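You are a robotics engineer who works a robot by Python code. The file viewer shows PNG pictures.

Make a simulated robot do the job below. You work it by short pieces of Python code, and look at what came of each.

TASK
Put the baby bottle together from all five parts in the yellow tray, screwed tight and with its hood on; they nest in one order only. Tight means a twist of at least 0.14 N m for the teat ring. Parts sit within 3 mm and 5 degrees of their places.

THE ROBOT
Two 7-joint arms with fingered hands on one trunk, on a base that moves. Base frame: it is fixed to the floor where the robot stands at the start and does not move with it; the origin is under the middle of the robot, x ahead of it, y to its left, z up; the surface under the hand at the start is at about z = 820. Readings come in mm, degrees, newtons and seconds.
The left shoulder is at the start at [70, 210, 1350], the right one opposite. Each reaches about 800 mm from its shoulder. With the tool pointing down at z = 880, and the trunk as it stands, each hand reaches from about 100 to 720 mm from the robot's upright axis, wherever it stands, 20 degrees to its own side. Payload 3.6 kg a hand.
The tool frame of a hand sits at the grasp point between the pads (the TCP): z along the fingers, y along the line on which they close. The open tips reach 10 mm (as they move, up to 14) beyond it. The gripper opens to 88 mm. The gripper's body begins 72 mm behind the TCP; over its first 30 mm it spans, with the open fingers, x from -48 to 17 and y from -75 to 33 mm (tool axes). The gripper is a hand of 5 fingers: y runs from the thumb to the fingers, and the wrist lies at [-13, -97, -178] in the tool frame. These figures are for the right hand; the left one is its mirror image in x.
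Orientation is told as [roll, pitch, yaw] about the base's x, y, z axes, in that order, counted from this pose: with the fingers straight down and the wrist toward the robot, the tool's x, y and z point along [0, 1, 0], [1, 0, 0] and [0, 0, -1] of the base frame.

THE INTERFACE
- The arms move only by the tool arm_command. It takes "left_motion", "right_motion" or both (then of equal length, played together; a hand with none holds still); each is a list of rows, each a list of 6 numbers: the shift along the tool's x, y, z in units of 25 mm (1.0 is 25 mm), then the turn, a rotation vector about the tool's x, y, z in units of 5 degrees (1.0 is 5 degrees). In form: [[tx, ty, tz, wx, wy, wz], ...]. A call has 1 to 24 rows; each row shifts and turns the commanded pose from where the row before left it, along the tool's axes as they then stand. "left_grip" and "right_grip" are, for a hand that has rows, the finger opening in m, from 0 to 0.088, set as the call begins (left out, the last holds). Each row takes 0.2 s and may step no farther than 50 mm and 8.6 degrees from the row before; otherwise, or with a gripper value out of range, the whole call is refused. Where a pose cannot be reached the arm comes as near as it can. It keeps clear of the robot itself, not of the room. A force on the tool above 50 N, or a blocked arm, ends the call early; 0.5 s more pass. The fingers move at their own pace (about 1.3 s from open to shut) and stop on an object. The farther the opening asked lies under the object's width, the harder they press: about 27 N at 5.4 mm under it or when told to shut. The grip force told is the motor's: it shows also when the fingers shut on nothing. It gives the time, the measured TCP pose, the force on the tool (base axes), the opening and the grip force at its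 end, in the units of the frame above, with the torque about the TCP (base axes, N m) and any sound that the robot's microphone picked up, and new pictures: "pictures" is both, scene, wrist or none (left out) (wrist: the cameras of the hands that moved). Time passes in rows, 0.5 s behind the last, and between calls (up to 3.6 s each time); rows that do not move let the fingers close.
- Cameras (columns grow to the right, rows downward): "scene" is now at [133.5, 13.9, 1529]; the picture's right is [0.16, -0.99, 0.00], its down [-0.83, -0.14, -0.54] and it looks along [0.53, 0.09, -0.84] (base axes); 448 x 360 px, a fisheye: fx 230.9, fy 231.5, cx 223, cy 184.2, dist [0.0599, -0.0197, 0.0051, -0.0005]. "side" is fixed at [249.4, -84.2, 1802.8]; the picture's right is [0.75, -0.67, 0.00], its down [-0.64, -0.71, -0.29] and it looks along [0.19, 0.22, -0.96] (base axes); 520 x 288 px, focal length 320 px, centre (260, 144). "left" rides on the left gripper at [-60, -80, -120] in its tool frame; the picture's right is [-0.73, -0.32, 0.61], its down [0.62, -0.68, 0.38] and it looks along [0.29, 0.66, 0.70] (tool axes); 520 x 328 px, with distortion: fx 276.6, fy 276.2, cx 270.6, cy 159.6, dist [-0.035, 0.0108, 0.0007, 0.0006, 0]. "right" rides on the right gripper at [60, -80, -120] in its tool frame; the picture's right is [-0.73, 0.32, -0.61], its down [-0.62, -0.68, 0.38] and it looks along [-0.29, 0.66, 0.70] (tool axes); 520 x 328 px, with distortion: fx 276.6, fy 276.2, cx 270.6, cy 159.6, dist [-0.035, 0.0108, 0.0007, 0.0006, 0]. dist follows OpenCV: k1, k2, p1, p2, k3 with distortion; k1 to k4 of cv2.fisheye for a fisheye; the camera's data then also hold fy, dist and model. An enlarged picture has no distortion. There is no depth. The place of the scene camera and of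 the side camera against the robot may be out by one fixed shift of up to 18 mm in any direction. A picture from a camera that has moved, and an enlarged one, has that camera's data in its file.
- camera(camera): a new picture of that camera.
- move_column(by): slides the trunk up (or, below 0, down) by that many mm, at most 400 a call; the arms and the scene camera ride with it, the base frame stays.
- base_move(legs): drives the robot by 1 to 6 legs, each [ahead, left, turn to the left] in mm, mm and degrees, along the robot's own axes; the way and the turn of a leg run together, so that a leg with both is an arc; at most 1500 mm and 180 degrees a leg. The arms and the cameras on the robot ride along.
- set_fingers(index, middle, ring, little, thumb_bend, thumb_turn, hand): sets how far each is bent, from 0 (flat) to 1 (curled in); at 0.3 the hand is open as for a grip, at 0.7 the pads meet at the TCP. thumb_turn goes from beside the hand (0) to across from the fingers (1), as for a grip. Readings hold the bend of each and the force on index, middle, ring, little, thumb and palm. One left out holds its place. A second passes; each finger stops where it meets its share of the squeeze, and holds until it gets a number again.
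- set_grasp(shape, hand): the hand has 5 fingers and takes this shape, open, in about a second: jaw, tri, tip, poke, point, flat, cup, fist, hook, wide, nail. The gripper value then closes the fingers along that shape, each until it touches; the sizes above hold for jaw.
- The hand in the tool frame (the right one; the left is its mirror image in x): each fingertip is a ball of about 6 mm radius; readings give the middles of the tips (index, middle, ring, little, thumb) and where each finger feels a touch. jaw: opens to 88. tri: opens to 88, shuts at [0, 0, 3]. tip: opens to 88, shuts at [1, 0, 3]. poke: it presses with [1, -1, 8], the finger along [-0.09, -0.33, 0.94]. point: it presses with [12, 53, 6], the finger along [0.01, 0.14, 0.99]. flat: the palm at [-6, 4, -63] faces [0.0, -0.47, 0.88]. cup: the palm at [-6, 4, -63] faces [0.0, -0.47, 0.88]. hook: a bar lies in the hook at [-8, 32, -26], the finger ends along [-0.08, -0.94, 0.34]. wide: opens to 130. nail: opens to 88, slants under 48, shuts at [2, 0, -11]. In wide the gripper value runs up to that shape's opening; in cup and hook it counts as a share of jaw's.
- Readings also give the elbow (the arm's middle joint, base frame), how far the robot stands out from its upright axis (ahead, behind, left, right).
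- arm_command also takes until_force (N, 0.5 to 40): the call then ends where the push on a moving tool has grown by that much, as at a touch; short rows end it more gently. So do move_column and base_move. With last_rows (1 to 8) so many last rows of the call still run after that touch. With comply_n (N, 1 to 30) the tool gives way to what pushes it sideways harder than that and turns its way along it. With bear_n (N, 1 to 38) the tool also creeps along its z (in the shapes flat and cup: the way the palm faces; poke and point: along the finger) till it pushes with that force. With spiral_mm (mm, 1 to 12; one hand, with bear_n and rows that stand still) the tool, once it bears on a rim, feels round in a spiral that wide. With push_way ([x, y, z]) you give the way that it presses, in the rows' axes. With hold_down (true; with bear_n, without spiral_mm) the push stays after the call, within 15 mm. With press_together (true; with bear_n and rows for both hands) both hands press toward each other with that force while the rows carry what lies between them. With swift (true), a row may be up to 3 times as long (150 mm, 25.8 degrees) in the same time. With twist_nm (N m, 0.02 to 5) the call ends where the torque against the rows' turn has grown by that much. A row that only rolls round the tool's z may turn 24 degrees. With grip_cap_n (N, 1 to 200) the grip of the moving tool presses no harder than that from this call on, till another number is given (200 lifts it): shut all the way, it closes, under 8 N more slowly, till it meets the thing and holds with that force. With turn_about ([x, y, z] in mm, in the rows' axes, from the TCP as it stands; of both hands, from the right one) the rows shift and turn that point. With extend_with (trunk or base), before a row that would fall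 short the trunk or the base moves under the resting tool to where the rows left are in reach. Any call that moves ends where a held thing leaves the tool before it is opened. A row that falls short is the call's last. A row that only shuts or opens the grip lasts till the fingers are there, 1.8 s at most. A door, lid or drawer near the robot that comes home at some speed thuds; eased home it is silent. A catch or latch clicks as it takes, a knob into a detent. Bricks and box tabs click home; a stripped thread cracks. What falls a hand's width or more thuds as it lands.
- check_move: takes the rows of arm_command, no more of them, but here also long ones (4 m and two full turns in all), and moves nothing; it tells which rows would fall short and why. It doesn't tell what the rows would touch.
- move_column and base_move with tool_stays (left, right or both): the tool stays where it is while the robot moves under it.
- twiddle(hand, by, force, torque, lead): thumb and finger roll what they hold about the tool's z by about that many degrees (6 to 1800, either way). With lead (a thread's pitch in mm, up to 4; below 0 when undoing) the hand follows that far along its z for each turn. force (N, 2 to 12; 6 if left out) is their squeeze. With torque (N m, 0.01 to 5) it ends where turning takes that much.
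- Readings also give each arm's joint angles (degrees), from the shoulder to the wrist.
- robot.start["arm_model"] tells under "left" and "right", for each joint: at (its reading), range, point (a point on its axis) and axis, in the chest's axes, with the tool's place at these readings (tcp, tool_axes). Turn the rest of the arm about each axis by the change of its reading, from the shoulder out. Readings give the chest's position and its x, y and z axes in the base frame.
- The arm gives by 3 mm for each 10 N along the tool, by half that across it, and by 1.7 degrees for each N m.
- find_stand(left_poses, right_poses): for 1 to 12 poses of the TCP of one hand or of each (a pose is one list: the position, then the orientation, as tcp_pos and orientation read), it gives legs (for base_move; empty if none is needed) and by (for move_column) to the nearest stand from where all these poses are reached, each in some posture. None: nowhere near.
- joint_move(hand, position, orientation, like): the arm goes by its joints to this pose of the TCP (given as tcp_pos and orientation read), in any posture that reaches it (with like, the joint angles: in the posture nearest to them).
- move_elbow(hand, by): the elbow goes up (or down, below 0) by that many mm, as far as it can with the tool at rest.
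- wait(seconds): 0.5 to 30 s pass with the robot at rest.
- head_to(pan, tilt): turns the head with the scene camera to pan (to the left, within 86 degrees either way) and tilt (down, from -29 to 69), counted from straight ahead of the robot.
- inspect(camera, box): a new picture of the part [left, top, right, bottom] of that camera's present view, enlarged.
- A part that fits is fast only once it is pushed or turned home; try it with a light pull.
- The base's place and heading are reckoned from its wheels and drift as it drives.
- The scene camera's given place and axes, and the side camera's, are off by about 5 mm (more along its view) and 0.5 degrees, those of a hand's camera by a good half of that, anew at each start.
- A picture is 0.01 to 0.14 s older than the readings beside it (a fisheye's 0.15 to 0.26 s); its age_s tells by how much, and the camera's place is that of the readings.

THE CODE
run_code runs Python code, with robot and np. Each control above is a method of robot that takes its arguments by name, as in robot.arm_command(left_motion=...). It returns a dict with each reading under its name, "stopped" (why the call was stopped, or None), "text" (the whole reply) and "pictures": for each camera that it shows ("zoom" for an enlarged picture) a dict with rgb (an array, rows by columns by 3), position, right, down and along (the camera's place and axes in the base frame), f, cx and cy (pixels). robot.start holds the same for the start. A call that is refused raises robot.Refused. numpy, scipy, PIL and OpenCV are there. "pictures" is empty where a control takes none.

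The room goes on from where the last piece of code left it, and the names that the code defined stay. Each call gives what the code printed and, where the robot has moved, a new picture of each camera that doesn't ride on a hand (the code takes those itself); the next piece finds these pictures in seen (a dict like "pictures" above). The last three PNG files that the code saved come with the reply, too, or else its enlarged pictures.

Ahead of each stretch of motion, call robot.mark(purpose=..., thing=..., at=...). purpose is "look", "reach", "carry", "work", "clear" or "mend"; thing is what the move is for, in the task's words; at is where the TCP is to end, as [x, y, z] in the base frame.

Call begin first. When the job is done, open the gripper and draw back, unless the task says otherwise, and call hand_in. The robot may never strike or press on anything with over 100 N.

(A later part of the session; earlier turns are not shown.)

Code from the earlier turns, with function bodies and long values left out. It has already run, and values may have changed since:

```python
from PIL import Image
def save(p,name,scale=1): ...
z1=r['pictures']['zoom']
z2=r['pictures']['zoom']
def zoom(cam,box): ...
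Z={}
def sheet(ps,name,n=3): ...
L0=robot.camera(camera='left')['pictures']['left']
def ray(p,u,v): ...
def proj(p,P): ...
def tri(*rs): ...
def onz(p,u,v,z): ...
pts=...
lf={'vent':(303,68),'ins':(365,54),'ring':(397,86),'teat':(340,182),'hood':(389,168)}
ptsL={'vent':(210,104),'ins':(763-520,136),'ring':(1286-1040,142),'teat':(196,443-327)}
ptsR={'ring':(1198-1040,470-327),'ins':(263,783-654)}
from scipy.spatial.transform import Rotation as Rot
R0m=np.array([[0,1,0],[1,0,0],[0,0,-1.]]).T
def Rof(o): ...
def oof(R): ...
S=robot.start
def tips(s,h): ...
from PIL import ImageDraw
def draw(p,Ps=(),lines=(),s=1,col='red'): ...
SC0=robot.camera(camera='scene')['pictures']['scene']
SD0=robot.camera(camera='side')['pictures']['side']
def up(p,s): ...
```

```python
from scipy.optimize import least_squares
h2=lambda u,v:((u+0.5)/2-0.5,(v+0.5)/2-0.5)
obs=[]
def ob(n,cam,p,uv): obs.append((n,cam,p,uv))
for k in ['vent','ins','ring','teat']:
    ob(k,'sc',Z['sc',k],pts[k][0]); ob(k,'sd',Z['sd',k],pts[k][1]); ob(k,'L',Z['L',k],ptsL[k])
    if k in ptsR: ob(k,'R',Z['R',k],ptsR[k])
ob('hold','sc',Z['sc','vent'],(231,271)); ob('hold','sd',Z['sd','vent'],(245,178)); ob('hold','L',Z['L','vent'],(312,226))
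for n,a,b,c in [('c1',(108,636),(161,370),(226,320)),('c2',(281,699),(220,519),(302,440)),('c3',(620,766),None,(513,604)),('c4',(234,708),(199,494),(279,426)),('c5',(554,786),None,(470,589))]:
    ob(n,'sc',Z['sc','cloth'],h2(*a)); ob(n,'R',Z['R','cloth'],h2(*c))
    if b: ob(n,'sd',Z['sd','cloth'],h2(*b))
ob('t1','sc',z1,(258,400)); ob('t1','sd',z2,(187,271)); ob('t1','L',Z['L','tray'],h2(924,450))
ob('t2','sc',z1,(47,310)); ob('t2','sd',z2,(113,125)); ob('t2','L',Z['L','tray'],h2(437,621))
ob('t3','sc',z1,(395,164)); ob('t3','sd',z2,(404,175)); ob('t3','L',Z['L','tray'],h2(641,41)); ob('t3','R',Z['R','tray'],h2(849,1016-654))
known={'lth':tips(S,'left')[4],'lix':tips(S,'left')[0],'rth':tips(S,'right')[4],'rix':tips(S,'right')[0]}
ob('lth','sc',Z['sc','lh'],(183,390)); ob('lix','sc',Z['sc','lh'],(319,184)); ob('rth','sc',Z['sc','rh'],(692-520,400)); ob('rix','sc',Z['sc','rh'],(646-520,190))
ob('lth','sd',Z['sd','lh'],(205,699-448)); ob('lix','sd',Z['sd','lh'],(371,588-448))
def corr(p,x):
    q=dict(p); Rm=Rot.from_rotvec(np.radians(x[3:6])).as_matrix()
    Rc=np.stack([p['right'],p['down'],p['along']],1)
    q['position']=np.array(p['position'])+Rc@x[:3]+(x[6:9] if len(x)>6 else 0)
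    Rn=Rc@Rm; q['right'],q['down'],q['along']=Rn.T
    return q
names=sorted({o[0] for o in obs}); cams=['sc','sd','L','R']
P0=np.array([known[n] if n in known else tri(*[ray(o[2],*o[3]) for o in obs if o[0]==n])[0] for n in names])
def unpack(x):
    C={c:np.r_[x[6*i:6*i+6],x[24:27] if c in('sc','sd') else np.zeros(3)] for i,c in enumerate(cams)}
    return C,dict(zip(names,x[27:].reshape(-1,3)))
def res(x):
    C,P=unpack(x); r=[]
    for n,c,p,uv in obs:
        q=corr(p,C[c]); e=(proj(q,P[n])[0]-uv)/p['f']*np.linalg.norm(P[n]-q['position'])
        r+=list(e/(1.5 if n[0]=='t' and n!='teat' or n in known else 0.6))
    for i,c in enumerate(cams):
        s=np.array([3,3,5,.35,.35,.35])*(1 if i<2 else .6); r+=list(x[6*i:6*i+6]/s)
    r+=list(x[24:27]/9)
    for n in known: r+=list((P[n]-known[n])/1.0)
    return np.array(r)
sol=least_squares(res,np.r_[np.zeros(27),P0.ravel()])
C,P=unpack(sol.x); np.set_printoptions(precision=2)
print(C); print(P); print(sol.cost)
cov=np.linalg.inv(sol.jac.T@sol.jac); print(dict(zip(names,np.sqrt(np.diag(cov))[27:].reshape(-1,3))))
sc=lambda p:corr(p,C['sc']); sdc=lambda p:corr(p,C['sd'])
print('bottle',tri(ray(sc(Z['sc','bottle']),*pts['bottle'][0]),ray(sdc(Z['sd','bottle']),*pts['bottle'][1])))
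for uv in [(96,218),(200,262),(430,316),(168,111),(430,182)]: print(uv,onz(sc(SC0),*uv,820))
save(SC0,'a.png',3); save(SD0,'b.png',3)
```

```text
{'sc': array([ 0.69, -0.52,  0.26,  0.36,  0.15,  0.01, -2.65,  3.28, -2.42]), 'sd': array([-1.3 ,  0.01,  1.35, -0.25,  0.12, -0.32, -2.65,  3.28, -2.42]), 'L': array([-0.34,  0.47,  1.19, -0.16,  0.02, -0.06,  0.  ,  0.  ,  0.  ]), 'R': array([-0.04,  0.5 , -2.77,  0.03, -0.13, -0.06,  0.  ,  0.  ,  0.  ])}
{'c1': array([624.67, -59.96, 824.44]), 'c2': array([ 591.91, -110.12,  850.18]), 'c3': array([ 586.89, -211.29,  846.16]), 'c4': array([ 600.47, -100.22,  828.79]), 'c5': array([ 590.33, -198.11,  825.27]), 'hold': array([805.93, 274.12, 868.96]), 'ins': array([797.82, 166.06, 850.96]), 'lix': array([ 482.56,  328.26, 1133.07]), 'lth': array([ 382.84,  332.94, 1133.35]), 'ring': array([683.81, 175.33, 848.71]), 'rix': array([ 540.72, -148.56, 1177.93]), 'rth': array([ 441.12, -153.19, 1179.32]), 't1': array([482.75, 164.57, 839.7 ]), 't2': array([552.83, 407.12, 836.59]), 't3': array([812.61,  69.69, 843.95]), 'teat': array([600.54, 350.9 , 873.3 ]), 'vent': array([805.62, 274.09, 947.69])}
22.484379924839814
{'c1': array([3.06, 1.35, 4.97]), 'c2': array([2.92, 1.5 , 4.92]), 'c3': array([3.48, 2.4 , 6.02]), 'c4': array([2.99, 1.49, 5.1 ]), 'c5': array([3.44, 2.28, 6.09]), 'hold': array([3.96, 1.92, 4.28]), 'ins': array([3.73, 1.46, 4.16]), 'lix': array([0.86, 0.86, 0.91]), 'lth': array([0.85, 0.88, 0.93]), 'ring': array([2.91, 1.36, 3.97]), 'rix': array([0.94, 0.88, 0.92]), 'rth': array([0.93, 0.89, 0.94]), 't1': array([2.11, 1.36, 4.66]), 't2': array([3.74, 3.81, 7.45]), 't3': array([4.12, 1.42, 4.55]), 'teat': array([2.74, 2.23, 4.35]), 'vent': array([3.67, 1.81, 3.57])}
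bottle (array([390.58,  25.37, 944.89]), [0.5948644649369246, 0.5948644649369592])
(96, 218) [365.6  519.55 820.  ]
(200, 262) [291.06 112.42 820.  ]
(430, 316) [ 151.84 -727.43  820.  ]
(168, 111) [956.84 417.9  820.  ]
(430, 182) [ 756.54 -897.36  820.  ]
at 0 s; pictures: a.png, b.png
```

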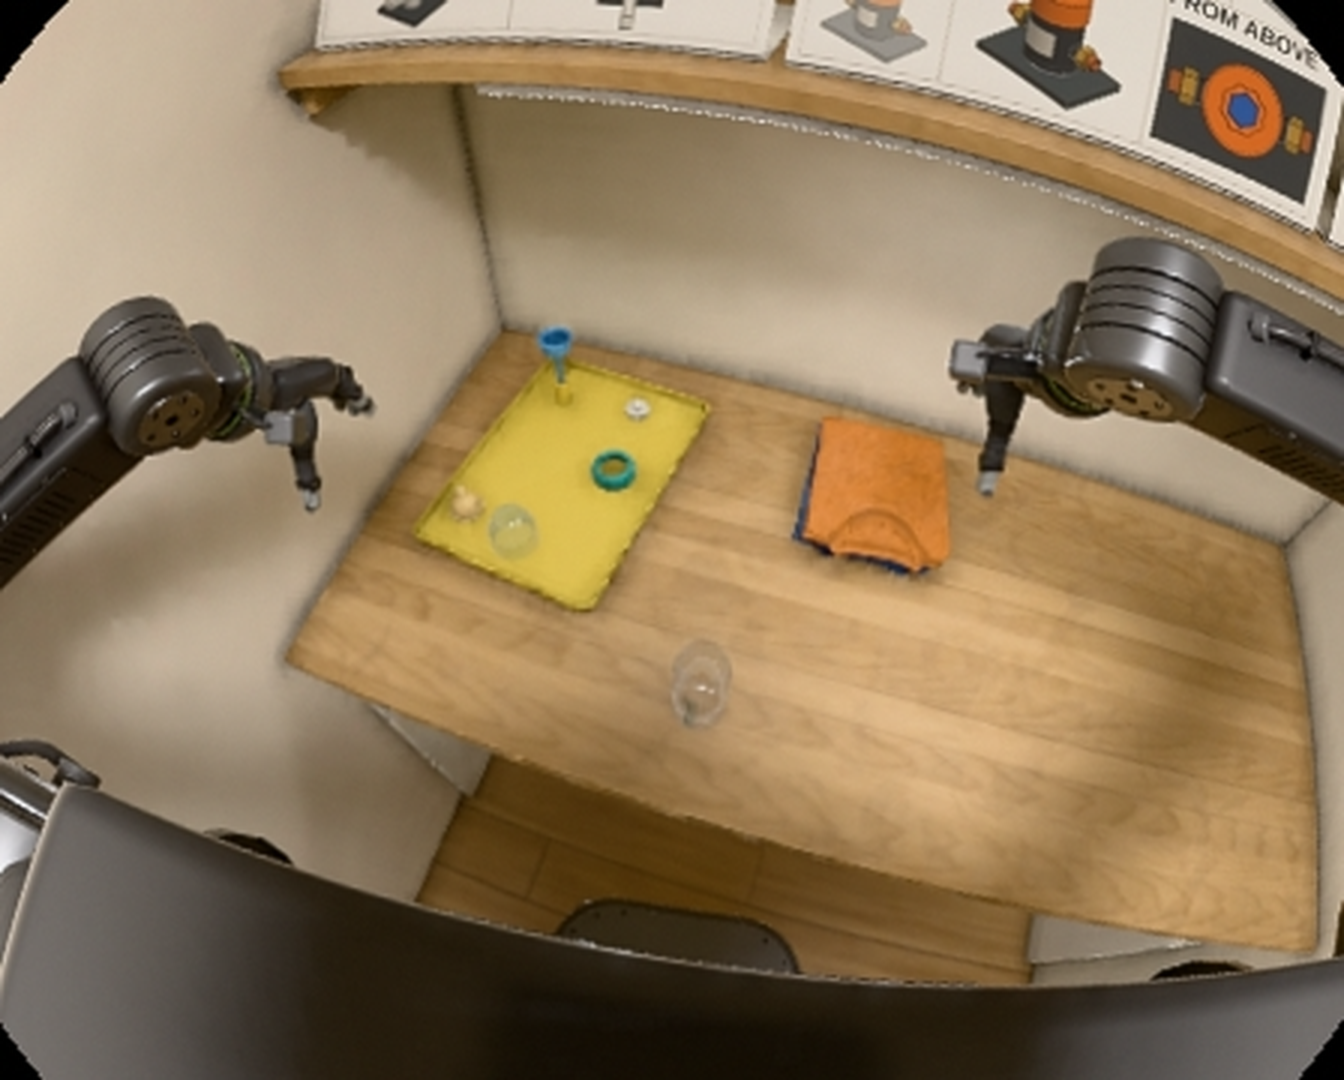

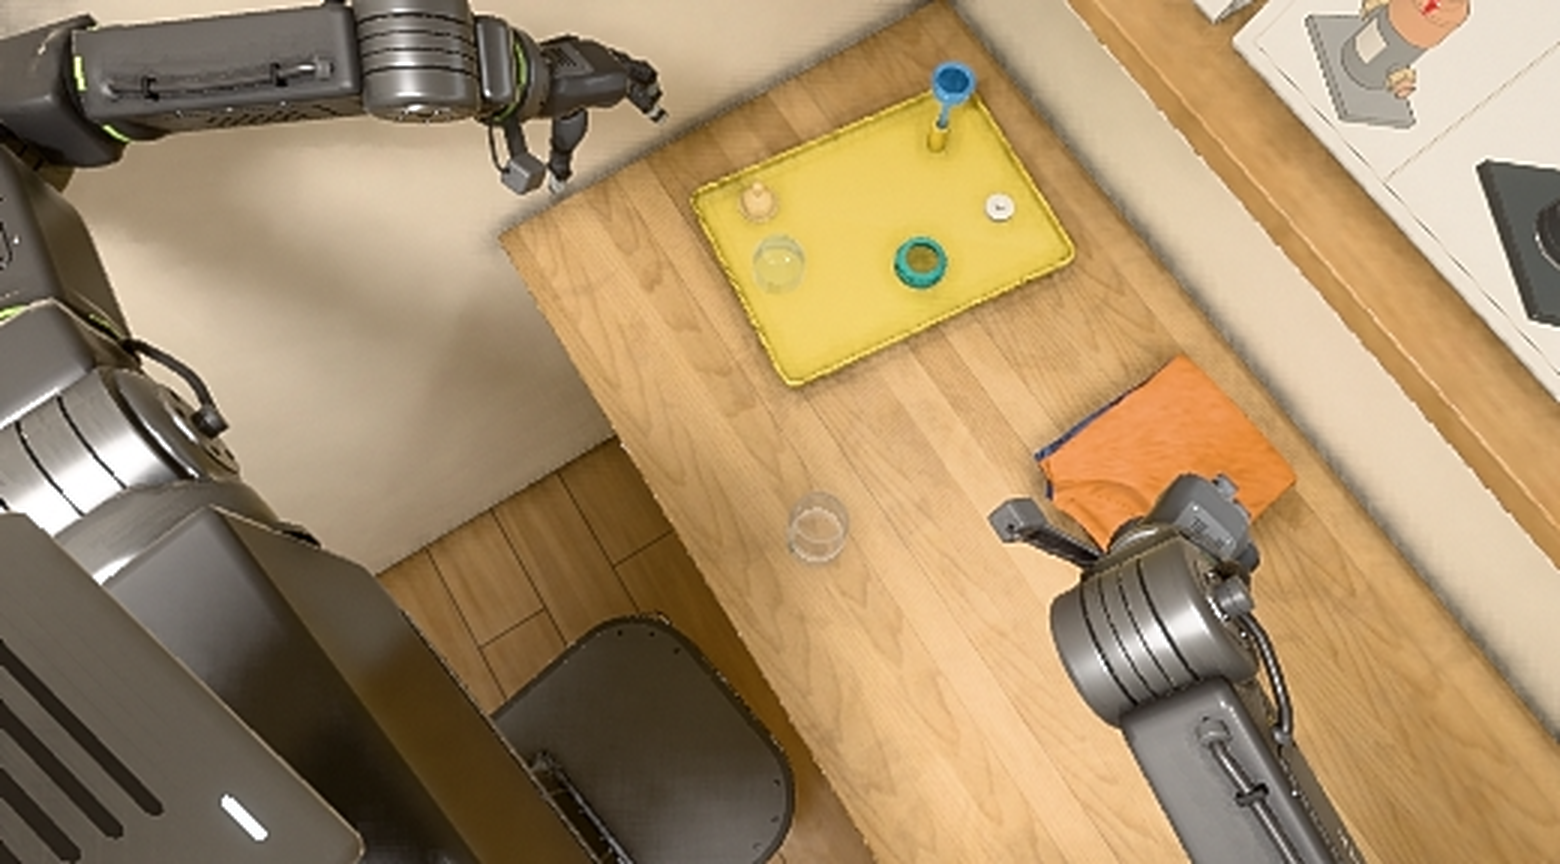

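```python
h3=lambda u,v:((u+0.5)/3-0.5,(v+0.5)/3-0.5)
for uv in [(380,575),(617,437)]: print('wall floor',onz(sdc(SD0),*h3(*uv),0))
for uv in [(418,900),(462,795),(488,757),(1030,915),(1030,980)]: print('floor sc',uv,onz(sc(SC0),*h3(*uv),0))
for uv in [(500,237),(945,2),(860,860),(1560,745)]: print('table',onz(sdc(SD0),*h3(*uv),822))
for z in (1200,1250,1300,1350):
    print(z,'shelf sc',[onz(sc(SC0),*h3(*uv),z) for uv in [(280,70),(800,90),(1340,265)]],'sd',[onz(sdc(SD0),*h3(*uv),z) for uv in [(1070,0),(1560,520)]])
for z in (150,250,350):
    print(z,'base sd',[onz(sdc(SD0),*h3(*uv),z) for uv in [(650,617),(790,780),(495,715),(540,755)]],'sc',[onz(sc(SC0),*h3(*uv),z) for uv in [(600,902),(770,925)]])
for z in (800,1000,1200,1350):
    print(z,'chest sc',[onz(sc(SC0),*h3(*uv),z) for uv in [(700,965),(400,895)]],'sd',[onz(sdc(SD0),*h3(*uv),z) for uv in [(380,575),(600,860),(215,507)]])
poses=[[806,274,945,0,0,0],[798,166,845,0,0,0],[600,351,865,0,0,0],[390,25,1090,0,0,-45],[390,25,945,0,0,-45],[390,25,945,0,0,-130],[390,25,945,0,0,10]]
print(robot.find_stand(left_poses=poses))
```

```text
wall floor [-138.06  607.68    0.  ]
wall floor [362.21 524.16   0.  ]
floor sc (418, 900) [143.03 566.18   0.  ]
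floor sc (462, 795) [395.7  529.67   0.  ]
floor sc (488, 757) [495.1  493.51   0.  ]
floor sc (1030, 915) [ 293.1  -772.43    0.  ]
floor sc (1030, 980) [ 146.47 -777.04    0.  ]
table [357.81 519.57 822.  ]
table [959.24 416.02 822.  ]
table [ 220.53 -225.36  822.  ]
table [ 798.88 -601.14  822.  ]
1200 shelf sc [array([1242.05,  900.46, 1200.  ]), array([1079.09,   -3.74, 1200.  ]), array([ 977.02, -816.32, 1200.  ])] sd [array([ 755.31,  163.21, 1200.  ]), array([ 698.99, -318.64, 1200.  ])]
1250 shelf sc [array([1072.05,  765.16, 1250.  ]), array([ 934.04,   -0.63, 1250.  ]), array([ 847.59, -688.82, 1250.  ])] sd [array([ 712.8 ,  142.93, 1250.  ]), array([ 661.19, -298.71, 1250.  ])]
1300 shelf sc [array([ 902.06,  629.86, 1300.  ]), array([ 788.99,    2.48, 1300.  ]), array([ 718.17, -561.32, 1300.  ])] sd [array([ 670.3 ,  122.65, 1300.  ]), array([ 623.38, -278.77, 1300.  ])]
1350 shelf sc [array([ 732.07,  494.57, 1350.  ]), array([ 643.94,    5.6 , 1350.  ]), array([ 588.75, -433.82, 1350.  ])] sd [array([ 627.79,  102.37, 1350.  ]), array([ 585.58, -258.83, 1350.  ])]
150 base sd [array([195.11, 188.63, 150.  ]), array([ 199.47, -162.98,  150.  ]), array([-96.75, 234.48, 150.  ]), array([-79.46, 135.67, 150.  ])] sc [array([217.65, 161.43, 150.  ]), array([ 223.16, -162.24,  150.  ])]
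250 base sd [array([198.2 , 172.35, 250.  ]), array([ 202.29, -157.93,  250.  ]), array([-75.97, 215.42, 250.  ]), array([-59.72, 122.6 , 250.  ])] sc [array([211.4, 150.9, 250. ]), array([ 216.5 , -149.25,  250.  ])]
350 base sd [array([201.28, 156.08, 350.  ]), array([ 205.12, -152.89,  350.  ]), array([-55.18, 196.37, 350.  ]), array([-39.99, 109.54, 350.  ])] sc [array([205.14, 140.38, 350.  ]), array([ 209.84, -136.26,  350.  ])]
800 chest sc [array([131.11, -14.73, 800.  ]), array([136.94, 298.84, 800.  ])] sd [array([ 32.74, 302.  , 800.  ]), array([ 33.63, -63.28, 800.  ]), array([-56.57, 477.26, 800.  ])]
1000 chest sc [array([ 131.22,   -6.11, 1000.  ]), array([ 135.45,  221.15, 1000.  ])] sd [array([  75.44,  225.57, 1000.  ]), array([  76.15,  -66.58, 1000.  ]), array([   4.01,  365.75, 1000.  ])]
1200 chest sc [array([ 131.34,    2.51, 1200.  ]), array([ 133.96,  143.47, 1200.  ])] sd [array([ 118.13,  149.15, 1200.  ]), array([ 118.67,  -69.88, 1200.  ]), array([  64.58,  254.24, 1200.  ])]
1350 chest sc [array([ 131.42,    8.98, 1350.  ]), array([ 132.84,   85.21, 1350.  ])] sd [array([ 150.16,   91.84, 1350.  ]), array([ 150.56,  -72.35, 1350.  ]), array([ 110.01,  170.61, 1350.  ])]
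{'stopped': None, 'text': 'legs: [[75.0, 150.0, 0.0], [0.0, 0.0, -30.0]]\nby: -400.0', 'legs': [[75.0, 150.0, 0.0], [0.0, 0.0, -30.0]], 'by': -400.0, 'pictures': {}}
at 0 s; pictures: scene, side
```

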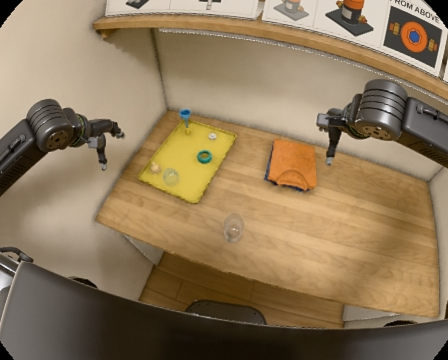

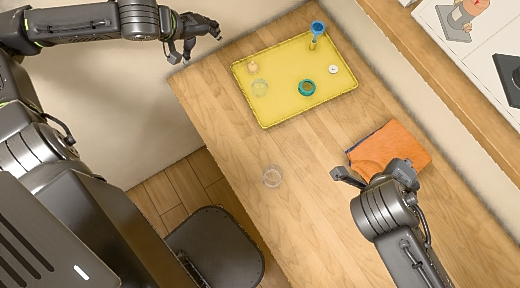

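```python
AM=robot.start['arm_model']
def fk(h,q,full=False):
    m=AM[h]; Rm=np.eye(3); t=np.zeros(3); pts_=[];ax=[]
    for i in range(7):
        p=Rm@np.array(m['point'][i])+t; a=Rm@np.array(m['axis'][i]); a/=np.linalg.norm(a)
        pts_.append(p);ax.append(a)
        Ri=Rot.from_rotvec(a*np.radians(q[i]-m['at'][i])).as_matrix()
        Rm=Ri@Rm; t=Ri@(t-p)+p
    return Rm@np.array(m['tcp'])+t, Rm@np.array(m['tool_axes']).T, np.array(pts_), np.array(ax)
def Rz(a): return Rot.from_euler('z',a,degrees=True).as_matrix()
def ik(h,stand,p,R,q0,w0=0.0,it=60,qc=None):
    # stand: x,y,heading,chest z
    Rs=Rz(stand[2]); o=np.array([stand[0]+2,stand[1],stand[3]])
    pl=Rs.T@(np.array(p)-o); Rl=Rs.T@R; q=np.array(q0,float); rg=np.array(AM[h]['range'])
    mid=rg.mean(1); half=(rg[:,1]-rg[:,0])/2
    for _ in range(it):
        t,Rt,P_,A=fk(h,q)
        e=np.r_[(pl-t)/300,Rot.from_matrix(Rl@Rt.T).as_rotvec()]
        J=np.r_[np.cross(A,t-P_).T/300,A.T]
        Ji=J.T@np.linalg.inv(J@J.T+1e-4*np.eye(6))
        dq=Ji@e
        if w0:
            x=(q-mid)/half; dq+=(np.eye(7)-Ji@J)@(-w0*x**5)
        s=max(1,np.abs(dq).max()/0.25); q=np.clip(q+np.degrees(dq/s),rg[:,0],rg[:,1])
        if not w0 and np.linalg.norm(e)<1e-4: break
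    t,Rt,P_,A=fk(h,q)
    err=np.linalg.norm(pl-t)+np.degrees(np.linalg.norm(Rot.from_matrix(Rl@Rt.T).as_rotvec()))
    marg=np.minimum(q-rg[:,0],rg[:,1]-q)
    return q,err,marg,Rs@P_[3]+o,Rs@P_[5]+o
wall=lambda p:(585-0.167*p[0]-p[1])*0.986
def Rside(az,pitch):
    z=np.array([np.cos(np.radians(az))*np.cos(np.radians(pitch)),np.sin(np.radians(az))*np.cos(np.radians(pitch)),-np.sin(np.radians(pitch))])
    y=np.cross(z,[0,0,1]); y/=np.linalg.norm(y); return np.stack([np.cross(y,z),y,z],1)
np.set_printoptions(precision=0,suppress=True,linewidth=160)
def test(stand):
    print('STAND',stand)
    q=S['left_joint angles']
    for n,p,yaw in [('vent',[806,274,945],-5),('ventup',[806,274,1000],-5),('bhi',[390,25,1075],-60),('b',[390,25,945],-60),('ins',[798,166,845],-15),('ring',[684,175,835],-15),('teat',[600,351,865],-10),('hood',[572,280,850],-10)]+[('b%d'%y,[390,25,935],y) for y in (30,0,-30,-60,-90,-120,-150,-180)]:
        q,e,m,el,w=ik('left',stand,p,Rof([0,0,yaw]),q,0.3)
        print(n,'err %.0f'%e,q,'marg %.0f'%m.min(),el,'wall %.0f'%wall(el))
    q=S['right_joint angles']
    for az in (60,80,100):
        q,e,m,el,w=ik('right',stand,[390,25,878],Rside(az,15),q,0.3,it=120)
        print('R',az,'err %.0f'%e,q,'marg %.0f'%m.min(),el,w)
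test([80,-20,-10,1250]); test([70,0,-25,1250])
```

```text
STAND [80, -20, -10, 1250]
vent err 0 [ 59.  46. -55.  56.  59. -51.  12.] marg 30 [ 422.  340. 1146.] wall 172
ventup err 0 [ 71.  51. -70.  61.  68. -53.  16.] marg 28 [ 425.  358. 1191.] wall 154
bhi err 106 [ 90.  68. -90. 144.  65. -63.  47.] marg 0 [ 374.  418. 1252.] wall 103
b err 38 [ 48.  63. -84. 144.  30. -60.  41.] marg 0 [ 353.  408. 1142.] wall 116
ins err 0 [ 56.  33. -64.  47.  60. -38.   9.] marg 43 [ 438.  278. 1109.] wall 231
ring err 0 [ 41.  53. -63.  87.  40. -43.  38.] marg 38 [ 367.  374. 1103.] wall 147
teat err 0 [ 23.  83. -57.  98.  53. -25.  36.] marg 46 [ 275.  465. 1201.] wall 73
hood err 0 [ 17.  79. -53. 110.  30. -34.  57.] marg 34 [ 276.  459. 1177.] wall 78
b30 err 15 [-34. -23. -34. 140. -65. -81.  35.] marg 0 [  30.   65. 1008.] wall 508
b0 err 24 [-33. -17. -28. 144. -38. -81.   9.] marg 0 [ 32.  99. 993.] wall 474
b-30 err 39 [-19.  14. -25. 144.  -2. -81.   9.] marg 0 [122. 247. 957.] wall 313
b-60 err 27 [ 36.  61. -73. 144.  30. -62.  36.] marg 0 [ 335.  408. 1117.] wall 119
b-90 err 0 [ 46.  63. -77. 139.  62. -51.  -7.] marg 5 [ 352.  409. 1141.] wall 116
b-120 err 0 [ 59.  57. -86. 130.  90. -56. -46.] marg 14 [ 388.  386. 1156.] wall 133
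b-150 err 0 [ 74.  48. -99. 121. 106. -65. -76.] marg 16 [ 434.  343. 1184.] wall 167
b-180 err 0 [  86.   36. -113.  115.  115.  -72. -101.] marg 9 [ 472.  283. 1223.] wall 220
R 60 err 0 [-35.  -0. -34. 110. -27.  -3.  88.] marg 23 [ -40. -195.  985.] [219. -78. 912.]
R 80 err 0 [-14.  21. -48. 111.   9.  -8.  75.] marg 33 [  46. -319.  960.] [ 264. -131.  912.]
R 100 err 0 [ 20.  34. -78. 106.  41.   1.  68.] marg 38 [ 183. -404. 1000.] [ 325. -164.  912.]
STAND [70, 0, -25, 1250]
vent err 0 [ 38.  68. -40.  70.  61. -49.  20.] marg 32 [ 430.  369. 1159.] wall 142
ventup err 0 [ 53.  74. -55.  74.  67. -52.  23.] marg 29 [ 432.  381. 1199.] wall 130
bhi err 193 [ 42.  99. -41. 144.  66. -56.  47.] marg 0 [ 349.  440. 1286.] wall 86
b err 101 [ 22.  78. -64. 144.  20. -58.  51.] marg 0 [ 387.  410. 1174.] wall 109
ins err 0 [ 43.  55. -56.  64.  56. -38.  22.] marg 43 [ 454.  314. 1117.] wall 193
ring err 0 [ 23.  70. -53.  96.  35. -38.  54.] marg 43 [ 400.  389. 1143.] wall 128
teat err 0 [ 29. 100. -82. 104.   5. -12.  98.] marg 40 [ 342.  444. 1276.] wall 83
hood err 0 [ 21.  96. -75. 115.   1. -28. 103.] marg 29 [ 356.  439. 1260.] wall 86
b30 err 57 [ 102.   13. -138.  144.   62.  -81.  172.] marg 0 [ 515.   78. 1293.] wall 415
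b0 err 65 [  97.   25. -141.  144.   35.  -81.  163.] marg 0 [ 529.  141. 1263.] wall 351
b-30 err 78 [ 30.  65. -80. 144.   2. -81.  82.] marg 0 [ 409.  368. 1120.] wall 146
b-60 err 87 [ 26.  77. -70. 144.  17. -58.  52.] marg 0 [ 391.  406. 1170.] wall 112
b-90 err 17 [ 29.  78. -65. 144.  52. -43.   4.] marg 0 [ 394.  407. 1180.] wall 111
b-120 err 0 [ 40.  74. -69. 137.  85. -51. -42.] marg 7 [ 416.  387. 1171.] wall 126
b-150 err 0 [ 63.  66. -89. 129. 101. -63. -71.] marg 15 [ 458.  346. 1181.] wall 160
b-180 err 0 [  81.   54. -108.  124.  110.  -71.  -94.] marg 10 [ 499.  288. 1210.] wall 210
R 60 err 0 [-21.   7. -48. 106. -16.  -9.  86.] marg 30 [ -46. -196.  956.] [219. -78. 912.]
R 80 err 0 [  4.  21. -65. 104.  24.  -9.  69.] marg 40 [  39. -312.  956.] [ 264. -131.  912.]
R 100 err 0 [  43.   23. -101.   96.   35.    8.   87.] marg 46 [ 180. -389. 1031.] [ 325. -164.  912.]
at 0 s; pictures: none, as the robot has not moved
```

```python
def best(h,stand,p,R,seeds):
    out=None
    for q0 in seeds:
        q,e,m,el,w=ik(h,stand,p,R,q0,0.3,it=50)
        s=(-e if e>1 else m.min())
        if out is None or s>out[0]: out=(s,q,el)
    return out
seeds=[[40,60,-60,110,50,-50,20],[0,70,-30,120,0,-50,70]]
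def test(stand,B):
    print('STAND',stand,B)
    L=[('vent',[806,274,945],5),('ventup',[806,274,1000],5),('ins',[798,166,845],-5),('ring',[684,175,835],-15),('teat',[600,351,865],0),('hood',[572,280,850],-10)]+[('hi%d'%y,[*B,1075],y) for y in (-30,-60,-90)]+[('b%d'%y,[*B,935],y) for y in (30,0,-30,-60,-90,-120,-150,-180)]
    for n,p,yaw in L:
        s,q,el=best('left',stand,p,Rof([0,0,yaw]),seeds); print(' ',n,'%.0f'%s,q,el,'wall %.0f'%wall(el))
test([20,10,-20,1230],[390,25]); test([20,10,-20,1230],[428,0])
```

```text
STAND [20, 10, -20, 1230] [390, 25]
  vent 29 [ 65.  50. -61.  48.  58. -52.  25.] [ 421.  322. 1151.] wall 190
  ventup 25 [ 73.  54. -69.  52.  62. -56.  26.] [ 421.  335. 1183.] wall 178
  ins 36 [ 55.  33. -48.  38.  46. -44.  17.] [ 425.  247. 1092.] wall 263
  ring 38 [ 39.  58. -57.  82.  45. -43.  37.] [ 363.  371. 1098.] wall 152
  teat 45 [ -1.  89. -34.  99.  43. -29.  62.] [ 284.  464. 1209.] wall 73
  hood 36 [  3.  85. -38. 108.  34. -33.  62.] [ 284.  461. 1185.] wall 76
  hi-30 -88 [ 119.   61. -112.  144.   61.  -76.   90.] [ 391.  369. 1306.] wall 148
  hi-60 -51 [ 90.  72. -84. 144.  71. -65.  44.] [ 367.  410. 1235.] wall 113
  hi-90 3 [ 81.  73. -75. 141.  95. -59.  -2.] [ 365.  410. 1220.] wall 112
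  b30 -58 [-19. -23. -23. 138. -65. -81.  31.] [ 52.  84. 959.] wall 486
  b0 -34 [-20. -23. -17. 144. -39. -81.   6.] [ 49.  87. 958.] wall 483
  b-30 -35 [ 64.  60. -98. 144.  21. -81.  85.] [ 393.  365. 1149.] wall 153
  b-60 -4 [ 40.  68. -68. 144.  37. -59.  40.] [ 344.  407. 1130.] wall 119
  b-90 8 [ 46.  69. -69. 136.  69. -49.  -7.] [ 350.  408. 1144.] wall 117
  b-120 18 [ 59.  64. -79. 126.  96. -57. -48.] [ 378.  384. 1153.] wall 136
  b-150 14 [ 76.  55. -96. 116. 112. -67. -79.] [ 417.  340. 1180.] wall 172
  b-180 6 [  89.   44. -111.  110.  120.  -75. -104.] [ 448.  283. 1217.] wall 224
STAND [20, 10, -20, 1230] [428, 0]
  vent 29 [ 65.  50. -61.  48.  58. -52.  25.] [ 421.  322. 1151.] wall 190
  ventup 25 [ 73.  54. -69.  52.  62. -56.  26.] [ 421.  335. 1183.] wall 178
  ins 36 [ 55.  33. -48.  38.  46. -44.  17.] [ 425.  247. 1092.] wall 263
  ring 38 [ 39.  58. -57.  82.  45. -43.  37.] [ 363.  371. 1098.] wall 152
  teat 45 [ -1.  89. -34.  99.  43. -29.  62.] [ 284.  464. 1209.] wall 73
  hood 36 [  3.  85. -38. 108.  34. -33.  62.] [ 284.  461. 1185.] wall 76
  hi-30 -15 [ 117.   54. -112.  144.   61.  -73.   88.] [ 410.  340. 1311.] wall 174
  hi-60 3 [ 94.  66. -89. 141.  71. -62.  42.] [ 392.  383. 1243.] wall 135
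  hi-90 12 [ 86.  66. -81. 132.  95. -58.  -5.] [ 391.  384. 1225.] wall 134
  b30 1 [ 112.   13. -138.  129.   69.  -80.  166.] [ 446.  133. 1325.] wall 372
  b0 -12 [ 104.   30. -132.  138.   42.  -81.  138.] [ 459.  218. 1277.] wall 286
  b-30 4 [  73.   55. -102.  140.   27.  -76.   86.] [ 416.  339. 1168.] wall 174
  b-60 8 [ 53.  63. -77. 136.  42. -57.  39.] [ 373.  381. 1136.] wall 139
  b-90 17 [ 53.  63. -73. 127.  74. -50. -10.] [ 375.  381. 1139.] wall 139
  b-120 23 [ 64.  58. -82. 116. 100. -58. -51.] [ 401.  354. 1153.] wall 161
  b-150 12 [ 78.  49. -97. 106. 116. -69. -83.] [ 434.  309. 1182.] wall 201
  b-180 3 [  90.   38. -111.   99.  124.  -78. -109.] [ 457.  251. 1220.] wall 254
at 0 s; pictures: none, as the robot has not moved
```

```python
np.set_printoptions(precision=1,suppress=True,linewidth=160)
def circ(c,r,z,n=90):
    a=np.linspace(0,2*np.pi,n,endpoint=False); return np.stack([c[0]+r*np.cos(a),c[1]+r*np.sin(a),np.full(n,z)],1)
def enh(p,g=2.5):
    a=p['rgb'].astype(float); m=np.median(a.reshape(-1,3),0); q=dict(p); q['rgb']=np.clip((a-m)*g+128,0,255).astype(np.uint8); return q
def over(p,c,prof,s=2,col='red'): return draw(p,lines=[circ(c,r,z) for r,z in prof],s=s,col=col)
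B=(390.6,25.4); prof=[(22.5,945),(29,822),(29,915)]
sheet([over(enh(sc(Z['sc','bottle'])),B,prof),over(enh(sdc(Z['sd','bottle'])),B,prof)],'a.png',2)
Lc=lambda p:corr(p,C['L']); Rc=lambda p:corr(p,C['R'])
V=(805.6,274.1); pv=[(22.3,947.7),(16.2,947.7),(22.3,945),(19,932),(3.5,912),(9,869),(9,827)]
I=(797.8,166.1); pi_=[(5.8,850),(5.8,837),(15.5,837),(15.5,829)]
G=(683.8,175.3); pg=[(19,848.7),(26,848.7),(29,840),(29,828)]
sheet([over(Lc(Z['L','vent']),V,pv),over(Lc(Z['L','ins']),I,pi_),over(Lc(Z['L','ring']),G,pg),over(Rc(Z['R','ins']),I,pi_)],'b.png',2)
```

```text
at 0 s; pictures: none, as the robot has not moved
```

View /workdir/runs/start0/a.png

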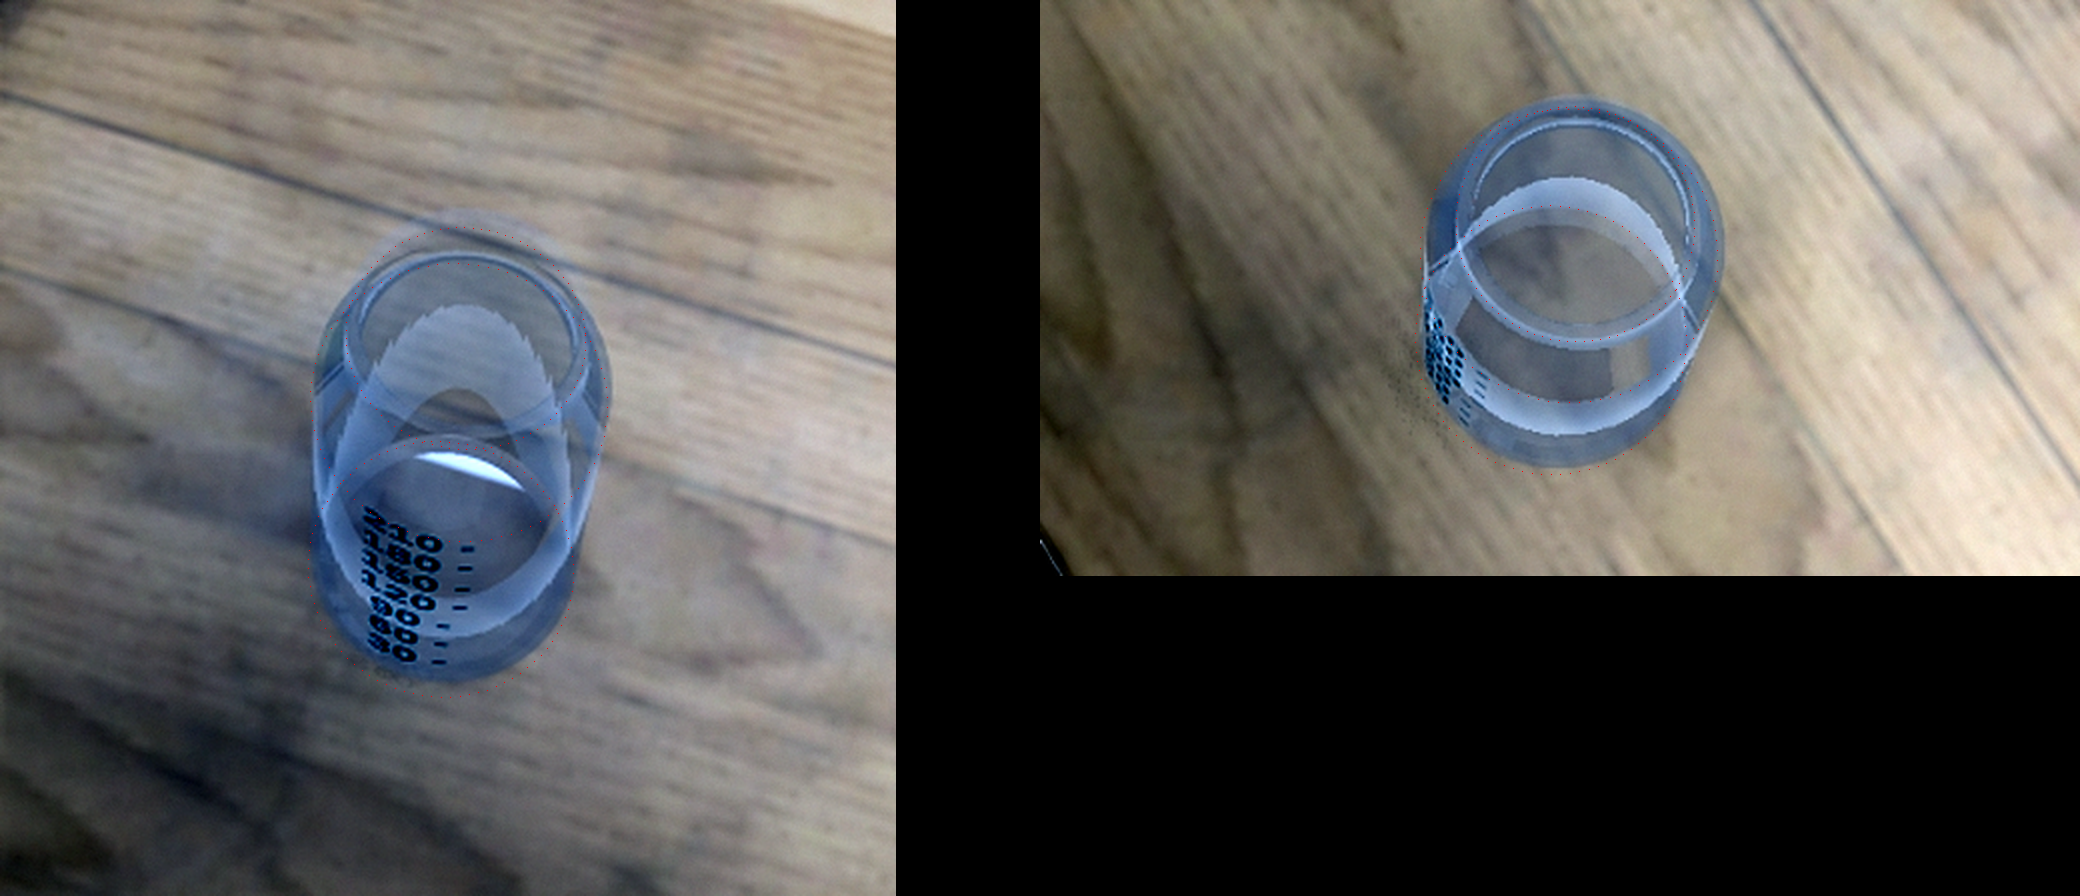

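View /workdir/runs/start0/b.png

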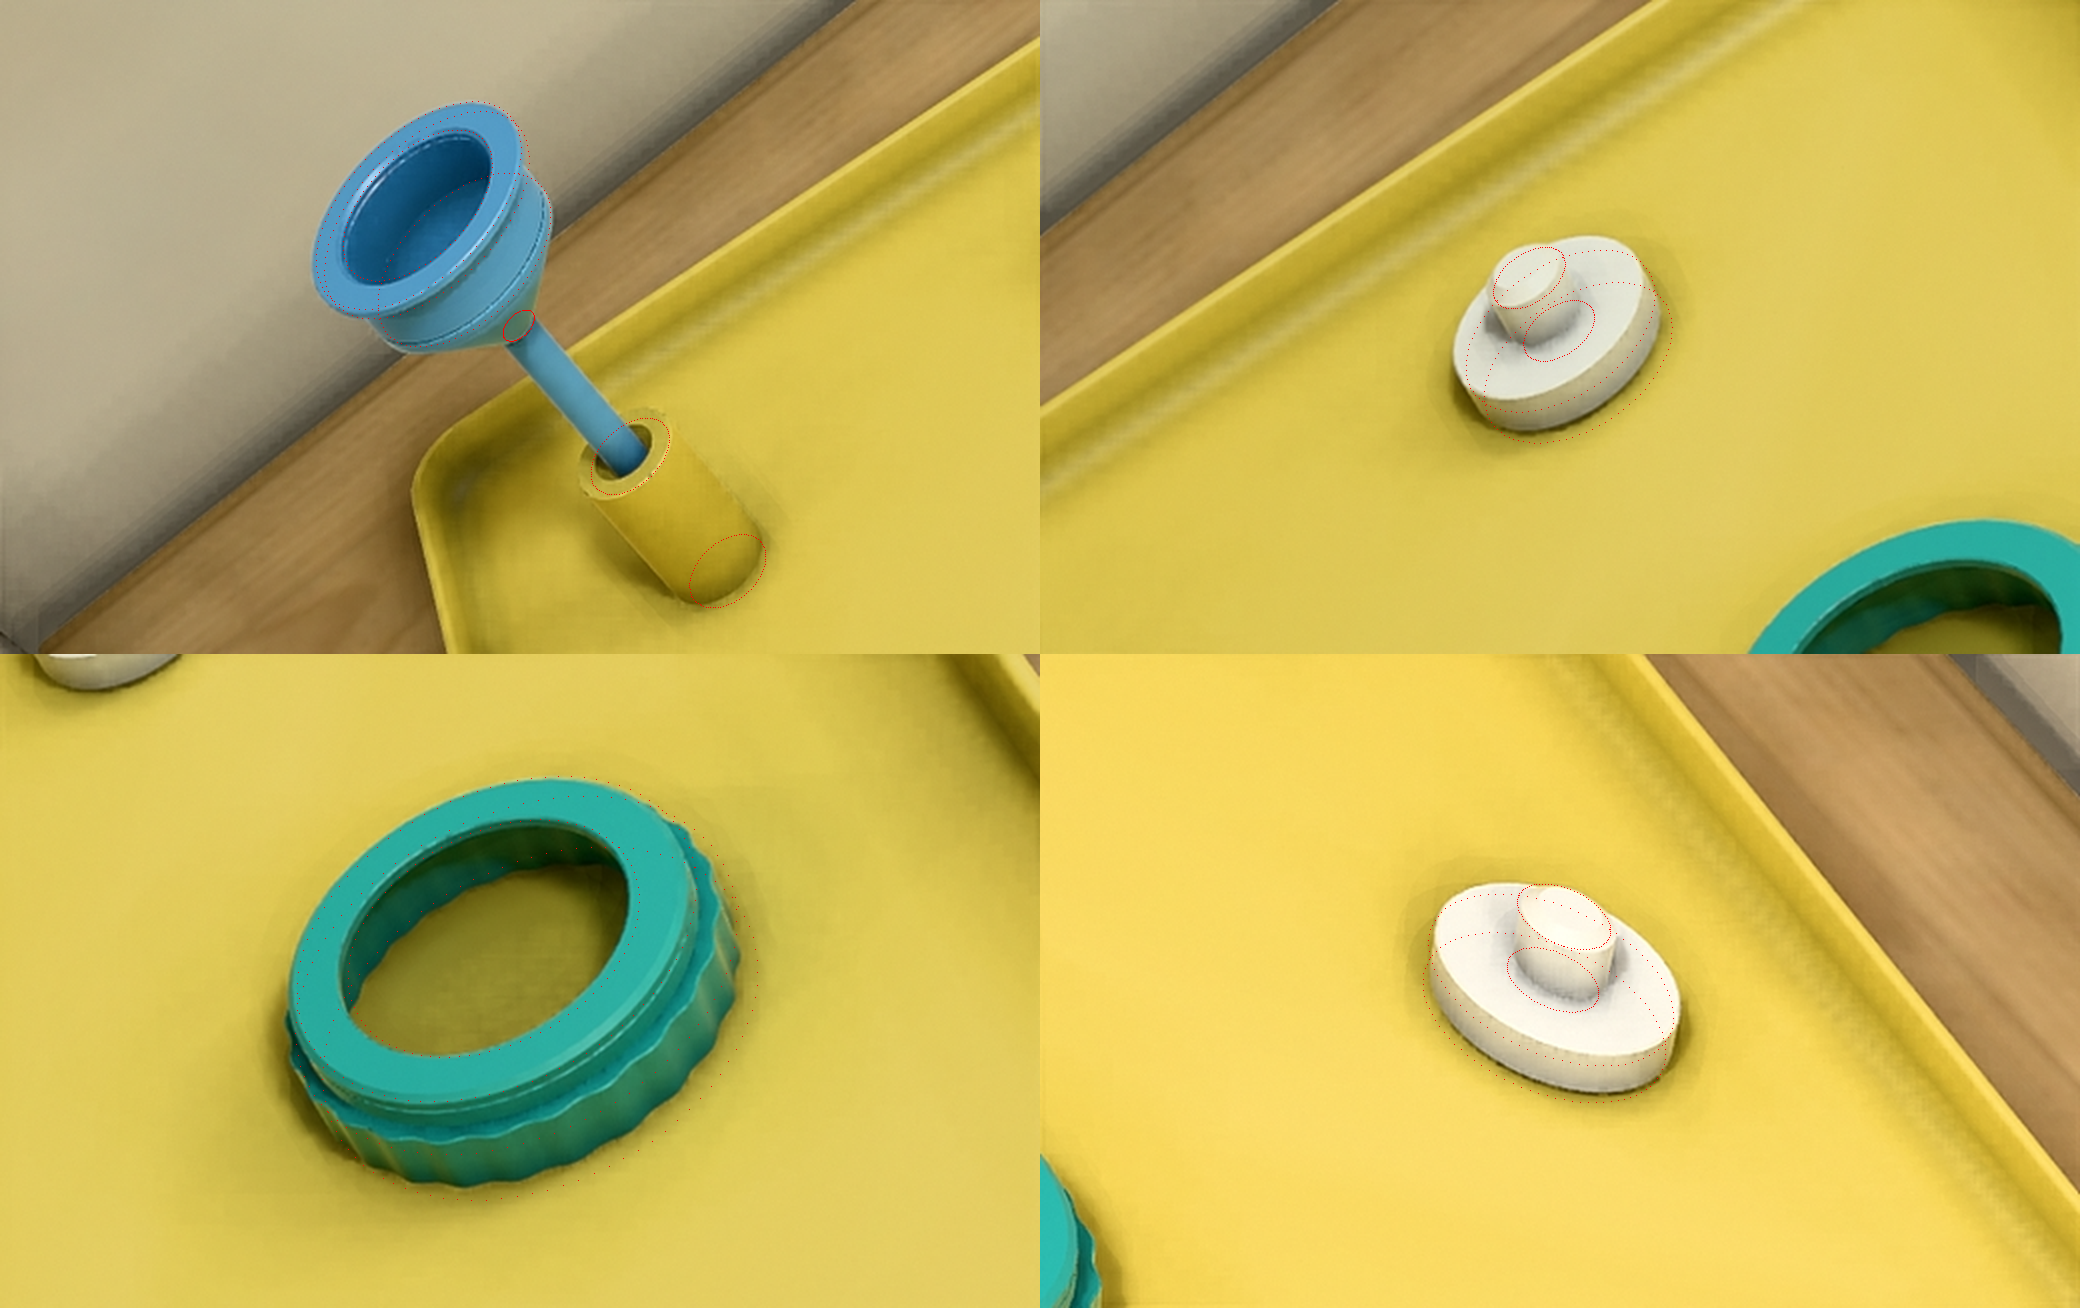

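```python
np.set_printoptions(precision=0,suppress=True,linewidth=160)
def test(stand,B):
    print('STAND',stand,B)
    L=[('vent',[806,274,945],5),('ventup',[806,274,1000],5),('ins',[798,166,840],-5),('ring',[684,175,832],-15),('teat',[600,351,865],10),('hood',[572,280,850],0)]+[('hi%d'%y,[*B,1090],y) for y in (-30,-60,-90)]+[('b%d'%y,[*B,950],y) for y in (30,0,-30,-60,-90,-120,-150,-180)]
    for n,p,yaw in L:
        s,q,el=best('left',stand,p,Rof([0,0,yaw]),seeds); print(' ',n,'%.0f'%s,q,el,'wall %.0f'%wall(el))
    for p in ([390,25,880],[*B,880]):
        for az in (70,85):
            q,e,m,el,w=ik('right',stand,p,Rside(az,15),S['right_joint angles'],0.3,it=120); print('R',az,'err %.0f'%e,q,'marg %.0f'%m.min(),el,w)
test([60,-45,-10,1245],[500,-5])
np.set_printoptions(precision=1,suppress=True,linewidth=160)
```

```text
STAND [60, -45, -10, 1245] [500, -5]
  vent 31 [ 65.  43. -61.  47.  58. -50.  19.] [ 418.  299. 1156.] wall 213
  ventup 26 [ 72.  47. -68.  52.  62. -55.  22.] [ 418.  315. 1187.] wall 198
  ins 35 [ 55.  27. -50.  37.  48. -41.  12.] [ 424.  226. 1097.] wall 284
  ring 40 [ 40.  52. -58.  81.  46. -41.  28.] [ 348.  346. 1095.] wall 178
  teat 44 [ 22.  80. -51.  97.  40. -37.  61.] [ 261.  435. 1182.] wall 105
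  hood 38 [  9.  76. -40. 106.  32. -41.  59.] [ 251.  431. 1156.] wall 110
  hi-30 7 [ 107.   54. -104.  137.   63.  -67.   70.] [ 397.  344. 1299.] wall 172
  hi-60 14 [ 91.  60. -87. 130.  79. -58.  24.] [ 383.  366. 1252.] wall 152
  hi-90 21 [ 88.  58. -83. 119. 104. -60. -22.] [ 392.  357. 1243.] wall 160
  b30 2 [ 109.   17. -135.  124.   62.  -79.  152.] [ 462.  168. 1325.] wall 335
  b0 1 [  96.   37. -122.  131.   38.  -80.  117.] [ 449.  267. 1256.] wall 240
  b-30 13 [ 69.  54. -93. 131.  33. -67.  69.] [ 393.  342. 1171.] wall 175
  b-60 19 [ 57.  57. -76. 125.  55. -53.  20.] [ 367.  361. 1148.] wall 161
  b-90 28 [ 61.  55. -77. 115.  87. -53. -28.] [ 380.  351. 1155.] wall 168
  b-120 18 [ 72.  49. -87. 103. 109. -63. -66.] [ 411.  320. 1176.] wall 193
  b-150 6 [  83.   39. -102.   92.  123.  -75.  -96.] [ 445.  273. 1210.] wall 235
  b-180 -12 [  92.   27. -115.   86.  128.  -81. -122.] [ 465.  216. 1245.] wall 287
R 70 err 0 [-21.   8. -43. 109. -15. -10.  87.] marg 31 [  -1. -269.  951.] [ 239. -106.  914.]
R 85 err 0 [ -4.  21. -54. 108.  12. -11.  77.] marg 36 [  75. -348.  949.] [ 278. -141.  914.]
R 70 err 0 [ -1.   8. -42.  97.   3. -13.  83.] marg 31 [ 102. -291.  938.] [ 349. -136.  914.]
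R 85 err 0 [ 18.  21. -61.  93.  33.  -6.  74.] marg 44 [ 181. -370.  970.] [ 388. -171.  914.]
at 0 s; pictures: none, as the robot has not moved
```

```python
def show(r,hs=('left','right')):
    global S; S=r
    print('t',r.get('time_s'),'stopped:',r['stopped'])
    for h in hs:
        if h+'_tcp_pos' in r: print(h,r[h+'_tcp_pos'],r[h+'_orientation'],'F',r[h+'_force'],'T',r[h+'_wrist_torque'],'gap',r[h+'_finger_gap'],'gf',r[h+'_gripper_force'],'ff',r[h+'_finger forces'],'\n   q',r[h+'_joint angles'],'elbow',r[h+'_elbow'],('wall %.0f'%wall(r[h+'_elbow'])) if h=='left' else '')
robot.mark(purpose='reach',thing='vent tube and bottle',at=[545,207,1030])
r=robot.move_column(by=-105); show(r)
r=robot.base_move(legs=[[60,-45,-10]]); show(r); print(r['text'])
```

```text
t 2.0 stopped: None
left [432.5, 335.6, 1030.8] [-0.2, 0.0, 0.1] F [-0.4, 0.5, 0.3] T [0.03, 0.03, 0.0] gap 87.5 gf 0.1 ff [0.1, 0.0, 0.1, 0.0, 0.0, 0.0] 
   q [-4.5, 78.0, 2.8, 131.4, 55.3, -68.6, 43.4] elbow [93.6, 510.1, 1181.0] wall 58
right [491.2, -152.3, 1074.7] [-0.1, 0.2, -0.1] F [-0.4, 0.0, -0.6] T [0.02, 0.01, 0.0] gap 87.5 gf 0.0 ff [0.1, 0.0, 0.1, 0.1, 0.0, 0.1] 
   q [93.0, 52.6, -91.6, 125.6, 56.1, -79.6, 76.6] elbow [280.7, -434.5, 1254.5] 
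t 4.0 stopped: None
left [540.7, 201.8, 1028.8] [-0.1, 0.1, -10.3] F [-0.7, 0.3, -0.9] T [0.0, 0.02, 0.02] gap 87.9 gf 0.0 ff [0.0, 0.0, 0.0, 0.0, 0.0, 0.0] 
   q [-4.5, 78.0, 2.8, 131.4, 55.2, -68.5, 43.4] elbow [240.4, 436.8, 1180.2] wall 107
right [511.4, -288.6, 1075.0] [-0.1, 0.3, -10.4] F [0.1, -0.8, 0.2] T [0.0, 0.02, 0.02] gap 87.5 gf 0.0 ff [0.1, 0.0, 0.0, 0.1, 0.0, 0.0] 
   q [92.9, 52.5, -91.6, 125.6, 56.1, -79.6, 76.6] elbow [251.8, -529.0, 1256.8] 
time_s: 4.0
left_tcp_pos: [540.7, 201.8, 1028.8]
left_orientation: [-0.1, 0.1, -10.3]
left_force: [-0.7, 0.3, -0.9]
left_wrist_torque: [0.0, 0.02, 0.02]
left_finger_gap: 87.9
left_gripper_force: 0.0
left_shape: jaw
left_bend: [0.3, 0.3, 0.3, 0.3, 0.3, 0.97]
left_finger forces: [0.0, 0.0, 0.0, 0.0, 0.0, 0.0]
left_fingertips: [[-4.6, 48.3, 1.7], [7.8, 50.6, 3.2], [22.9, 50.6, -0.3], [35.7, 48.2, -16.2], [-0.7, -50.3, 1.5]]
left_joint angles: [-4.5, 78.0, 2.8, 131.4, 55.2, -68.5, 43.4]
left_elbow: [240.4, 436.8, 1180.2]
right_tcp_pos: [511.4, -288.6, 1075.0]
right_orientation: [-0.1, 0.3, -10.4]
right_force: [0.1, -0.8, 0.2]
right_wrist_torque: [0.0, 0.02, 0.02]
right_finger_gap: 87.5
right_gripper_force: 0.0
right_shape: jaw
right_bend: [0.3, 0.3, 0.3, 0.3, 0.3, 0.97]
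right_finger forces: [0.1, 0.0, 0.0, 0.1, 0.0, 0.0]
right_fingertips: [[4.7, 49.5, 1.7], [-9.1, 50.1, 3.0], [-22.7, 50.6, 0.3], [-36.4, 47.7, -15.7], [0.7, -49.8, 0.8]]
right_joint angles: [92.9, 52.5, -91.6, 125.6, 56.1, -79.6, 76.6]
right_elbow: [251.8, -529.0, 1256.8]
trunk travel left (down, up): [-781.0, 159.0]
robot x, y, heading: [55.8, -51.9, -10.2]
stands out: [556.0, 267.0, 585.0, 498.0]
chest position: [57.5, -49.4, 1246.2]
chest axes: [[0.9838, -0.1793, -0.0024], [0.1793, 0.9838, -0.0005], [0.0024, 0.0001, 1.0]]
head pan, tilt: [9.2, 57.3]
at 4 s; pictures: scene, side
```

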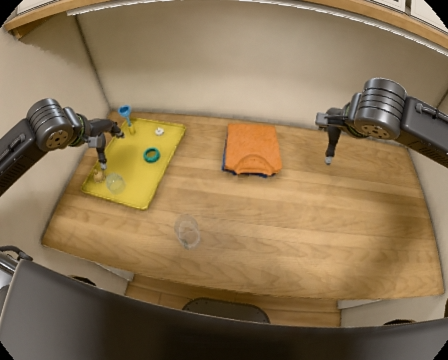

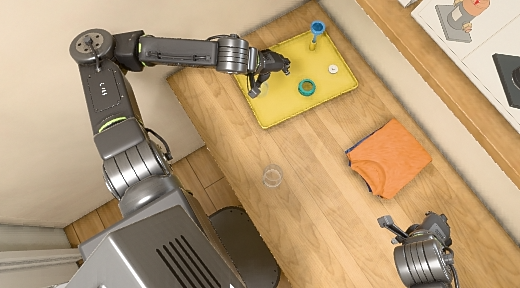

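```python
def cam(c): return robot.camera(camera=c)['pictures'][c]
def zat(c,P,half_mm,pic=None):
    p=pic or cam(c); u,v=proj(p,P)[0]; d=np.linalg.norm(np.array(P)-p['position']); h=half_mm*p['f']/d
    H,W=p['rgb'].shape[:2]; a=W/H if c!='scene' else 1
    return zoom(c,[int(max(0,u-h*a)),int(max(0,v-h)),int(min(W,u+h*a+1)),int(min(H,v+h+1))])
L1=cam('left'); R1=cam('right')
Z['L1','vent']=zat('left',[805,274,930],45,L1); Z['L1','ins']=zat('left',[798,166,840],30,L1); Z['L1','ring']=zat('left',[684,175,840],40,L1)
save(L1,'a.png',2)
sheet([over(Lc(Z['L1','vent']),V,pv),over(Lc(Z['L1','ins']),I,pi_),over(Lc(Z['L1','ring']),G,pg)],'b.png',2)
Z['sc1','bottle']=zat('scene',[390,25,890],60); save(enh(Z['sc1','bottle']),'c.png',2)
```

```text
at 4 s; pictures: a.png, c.png
```

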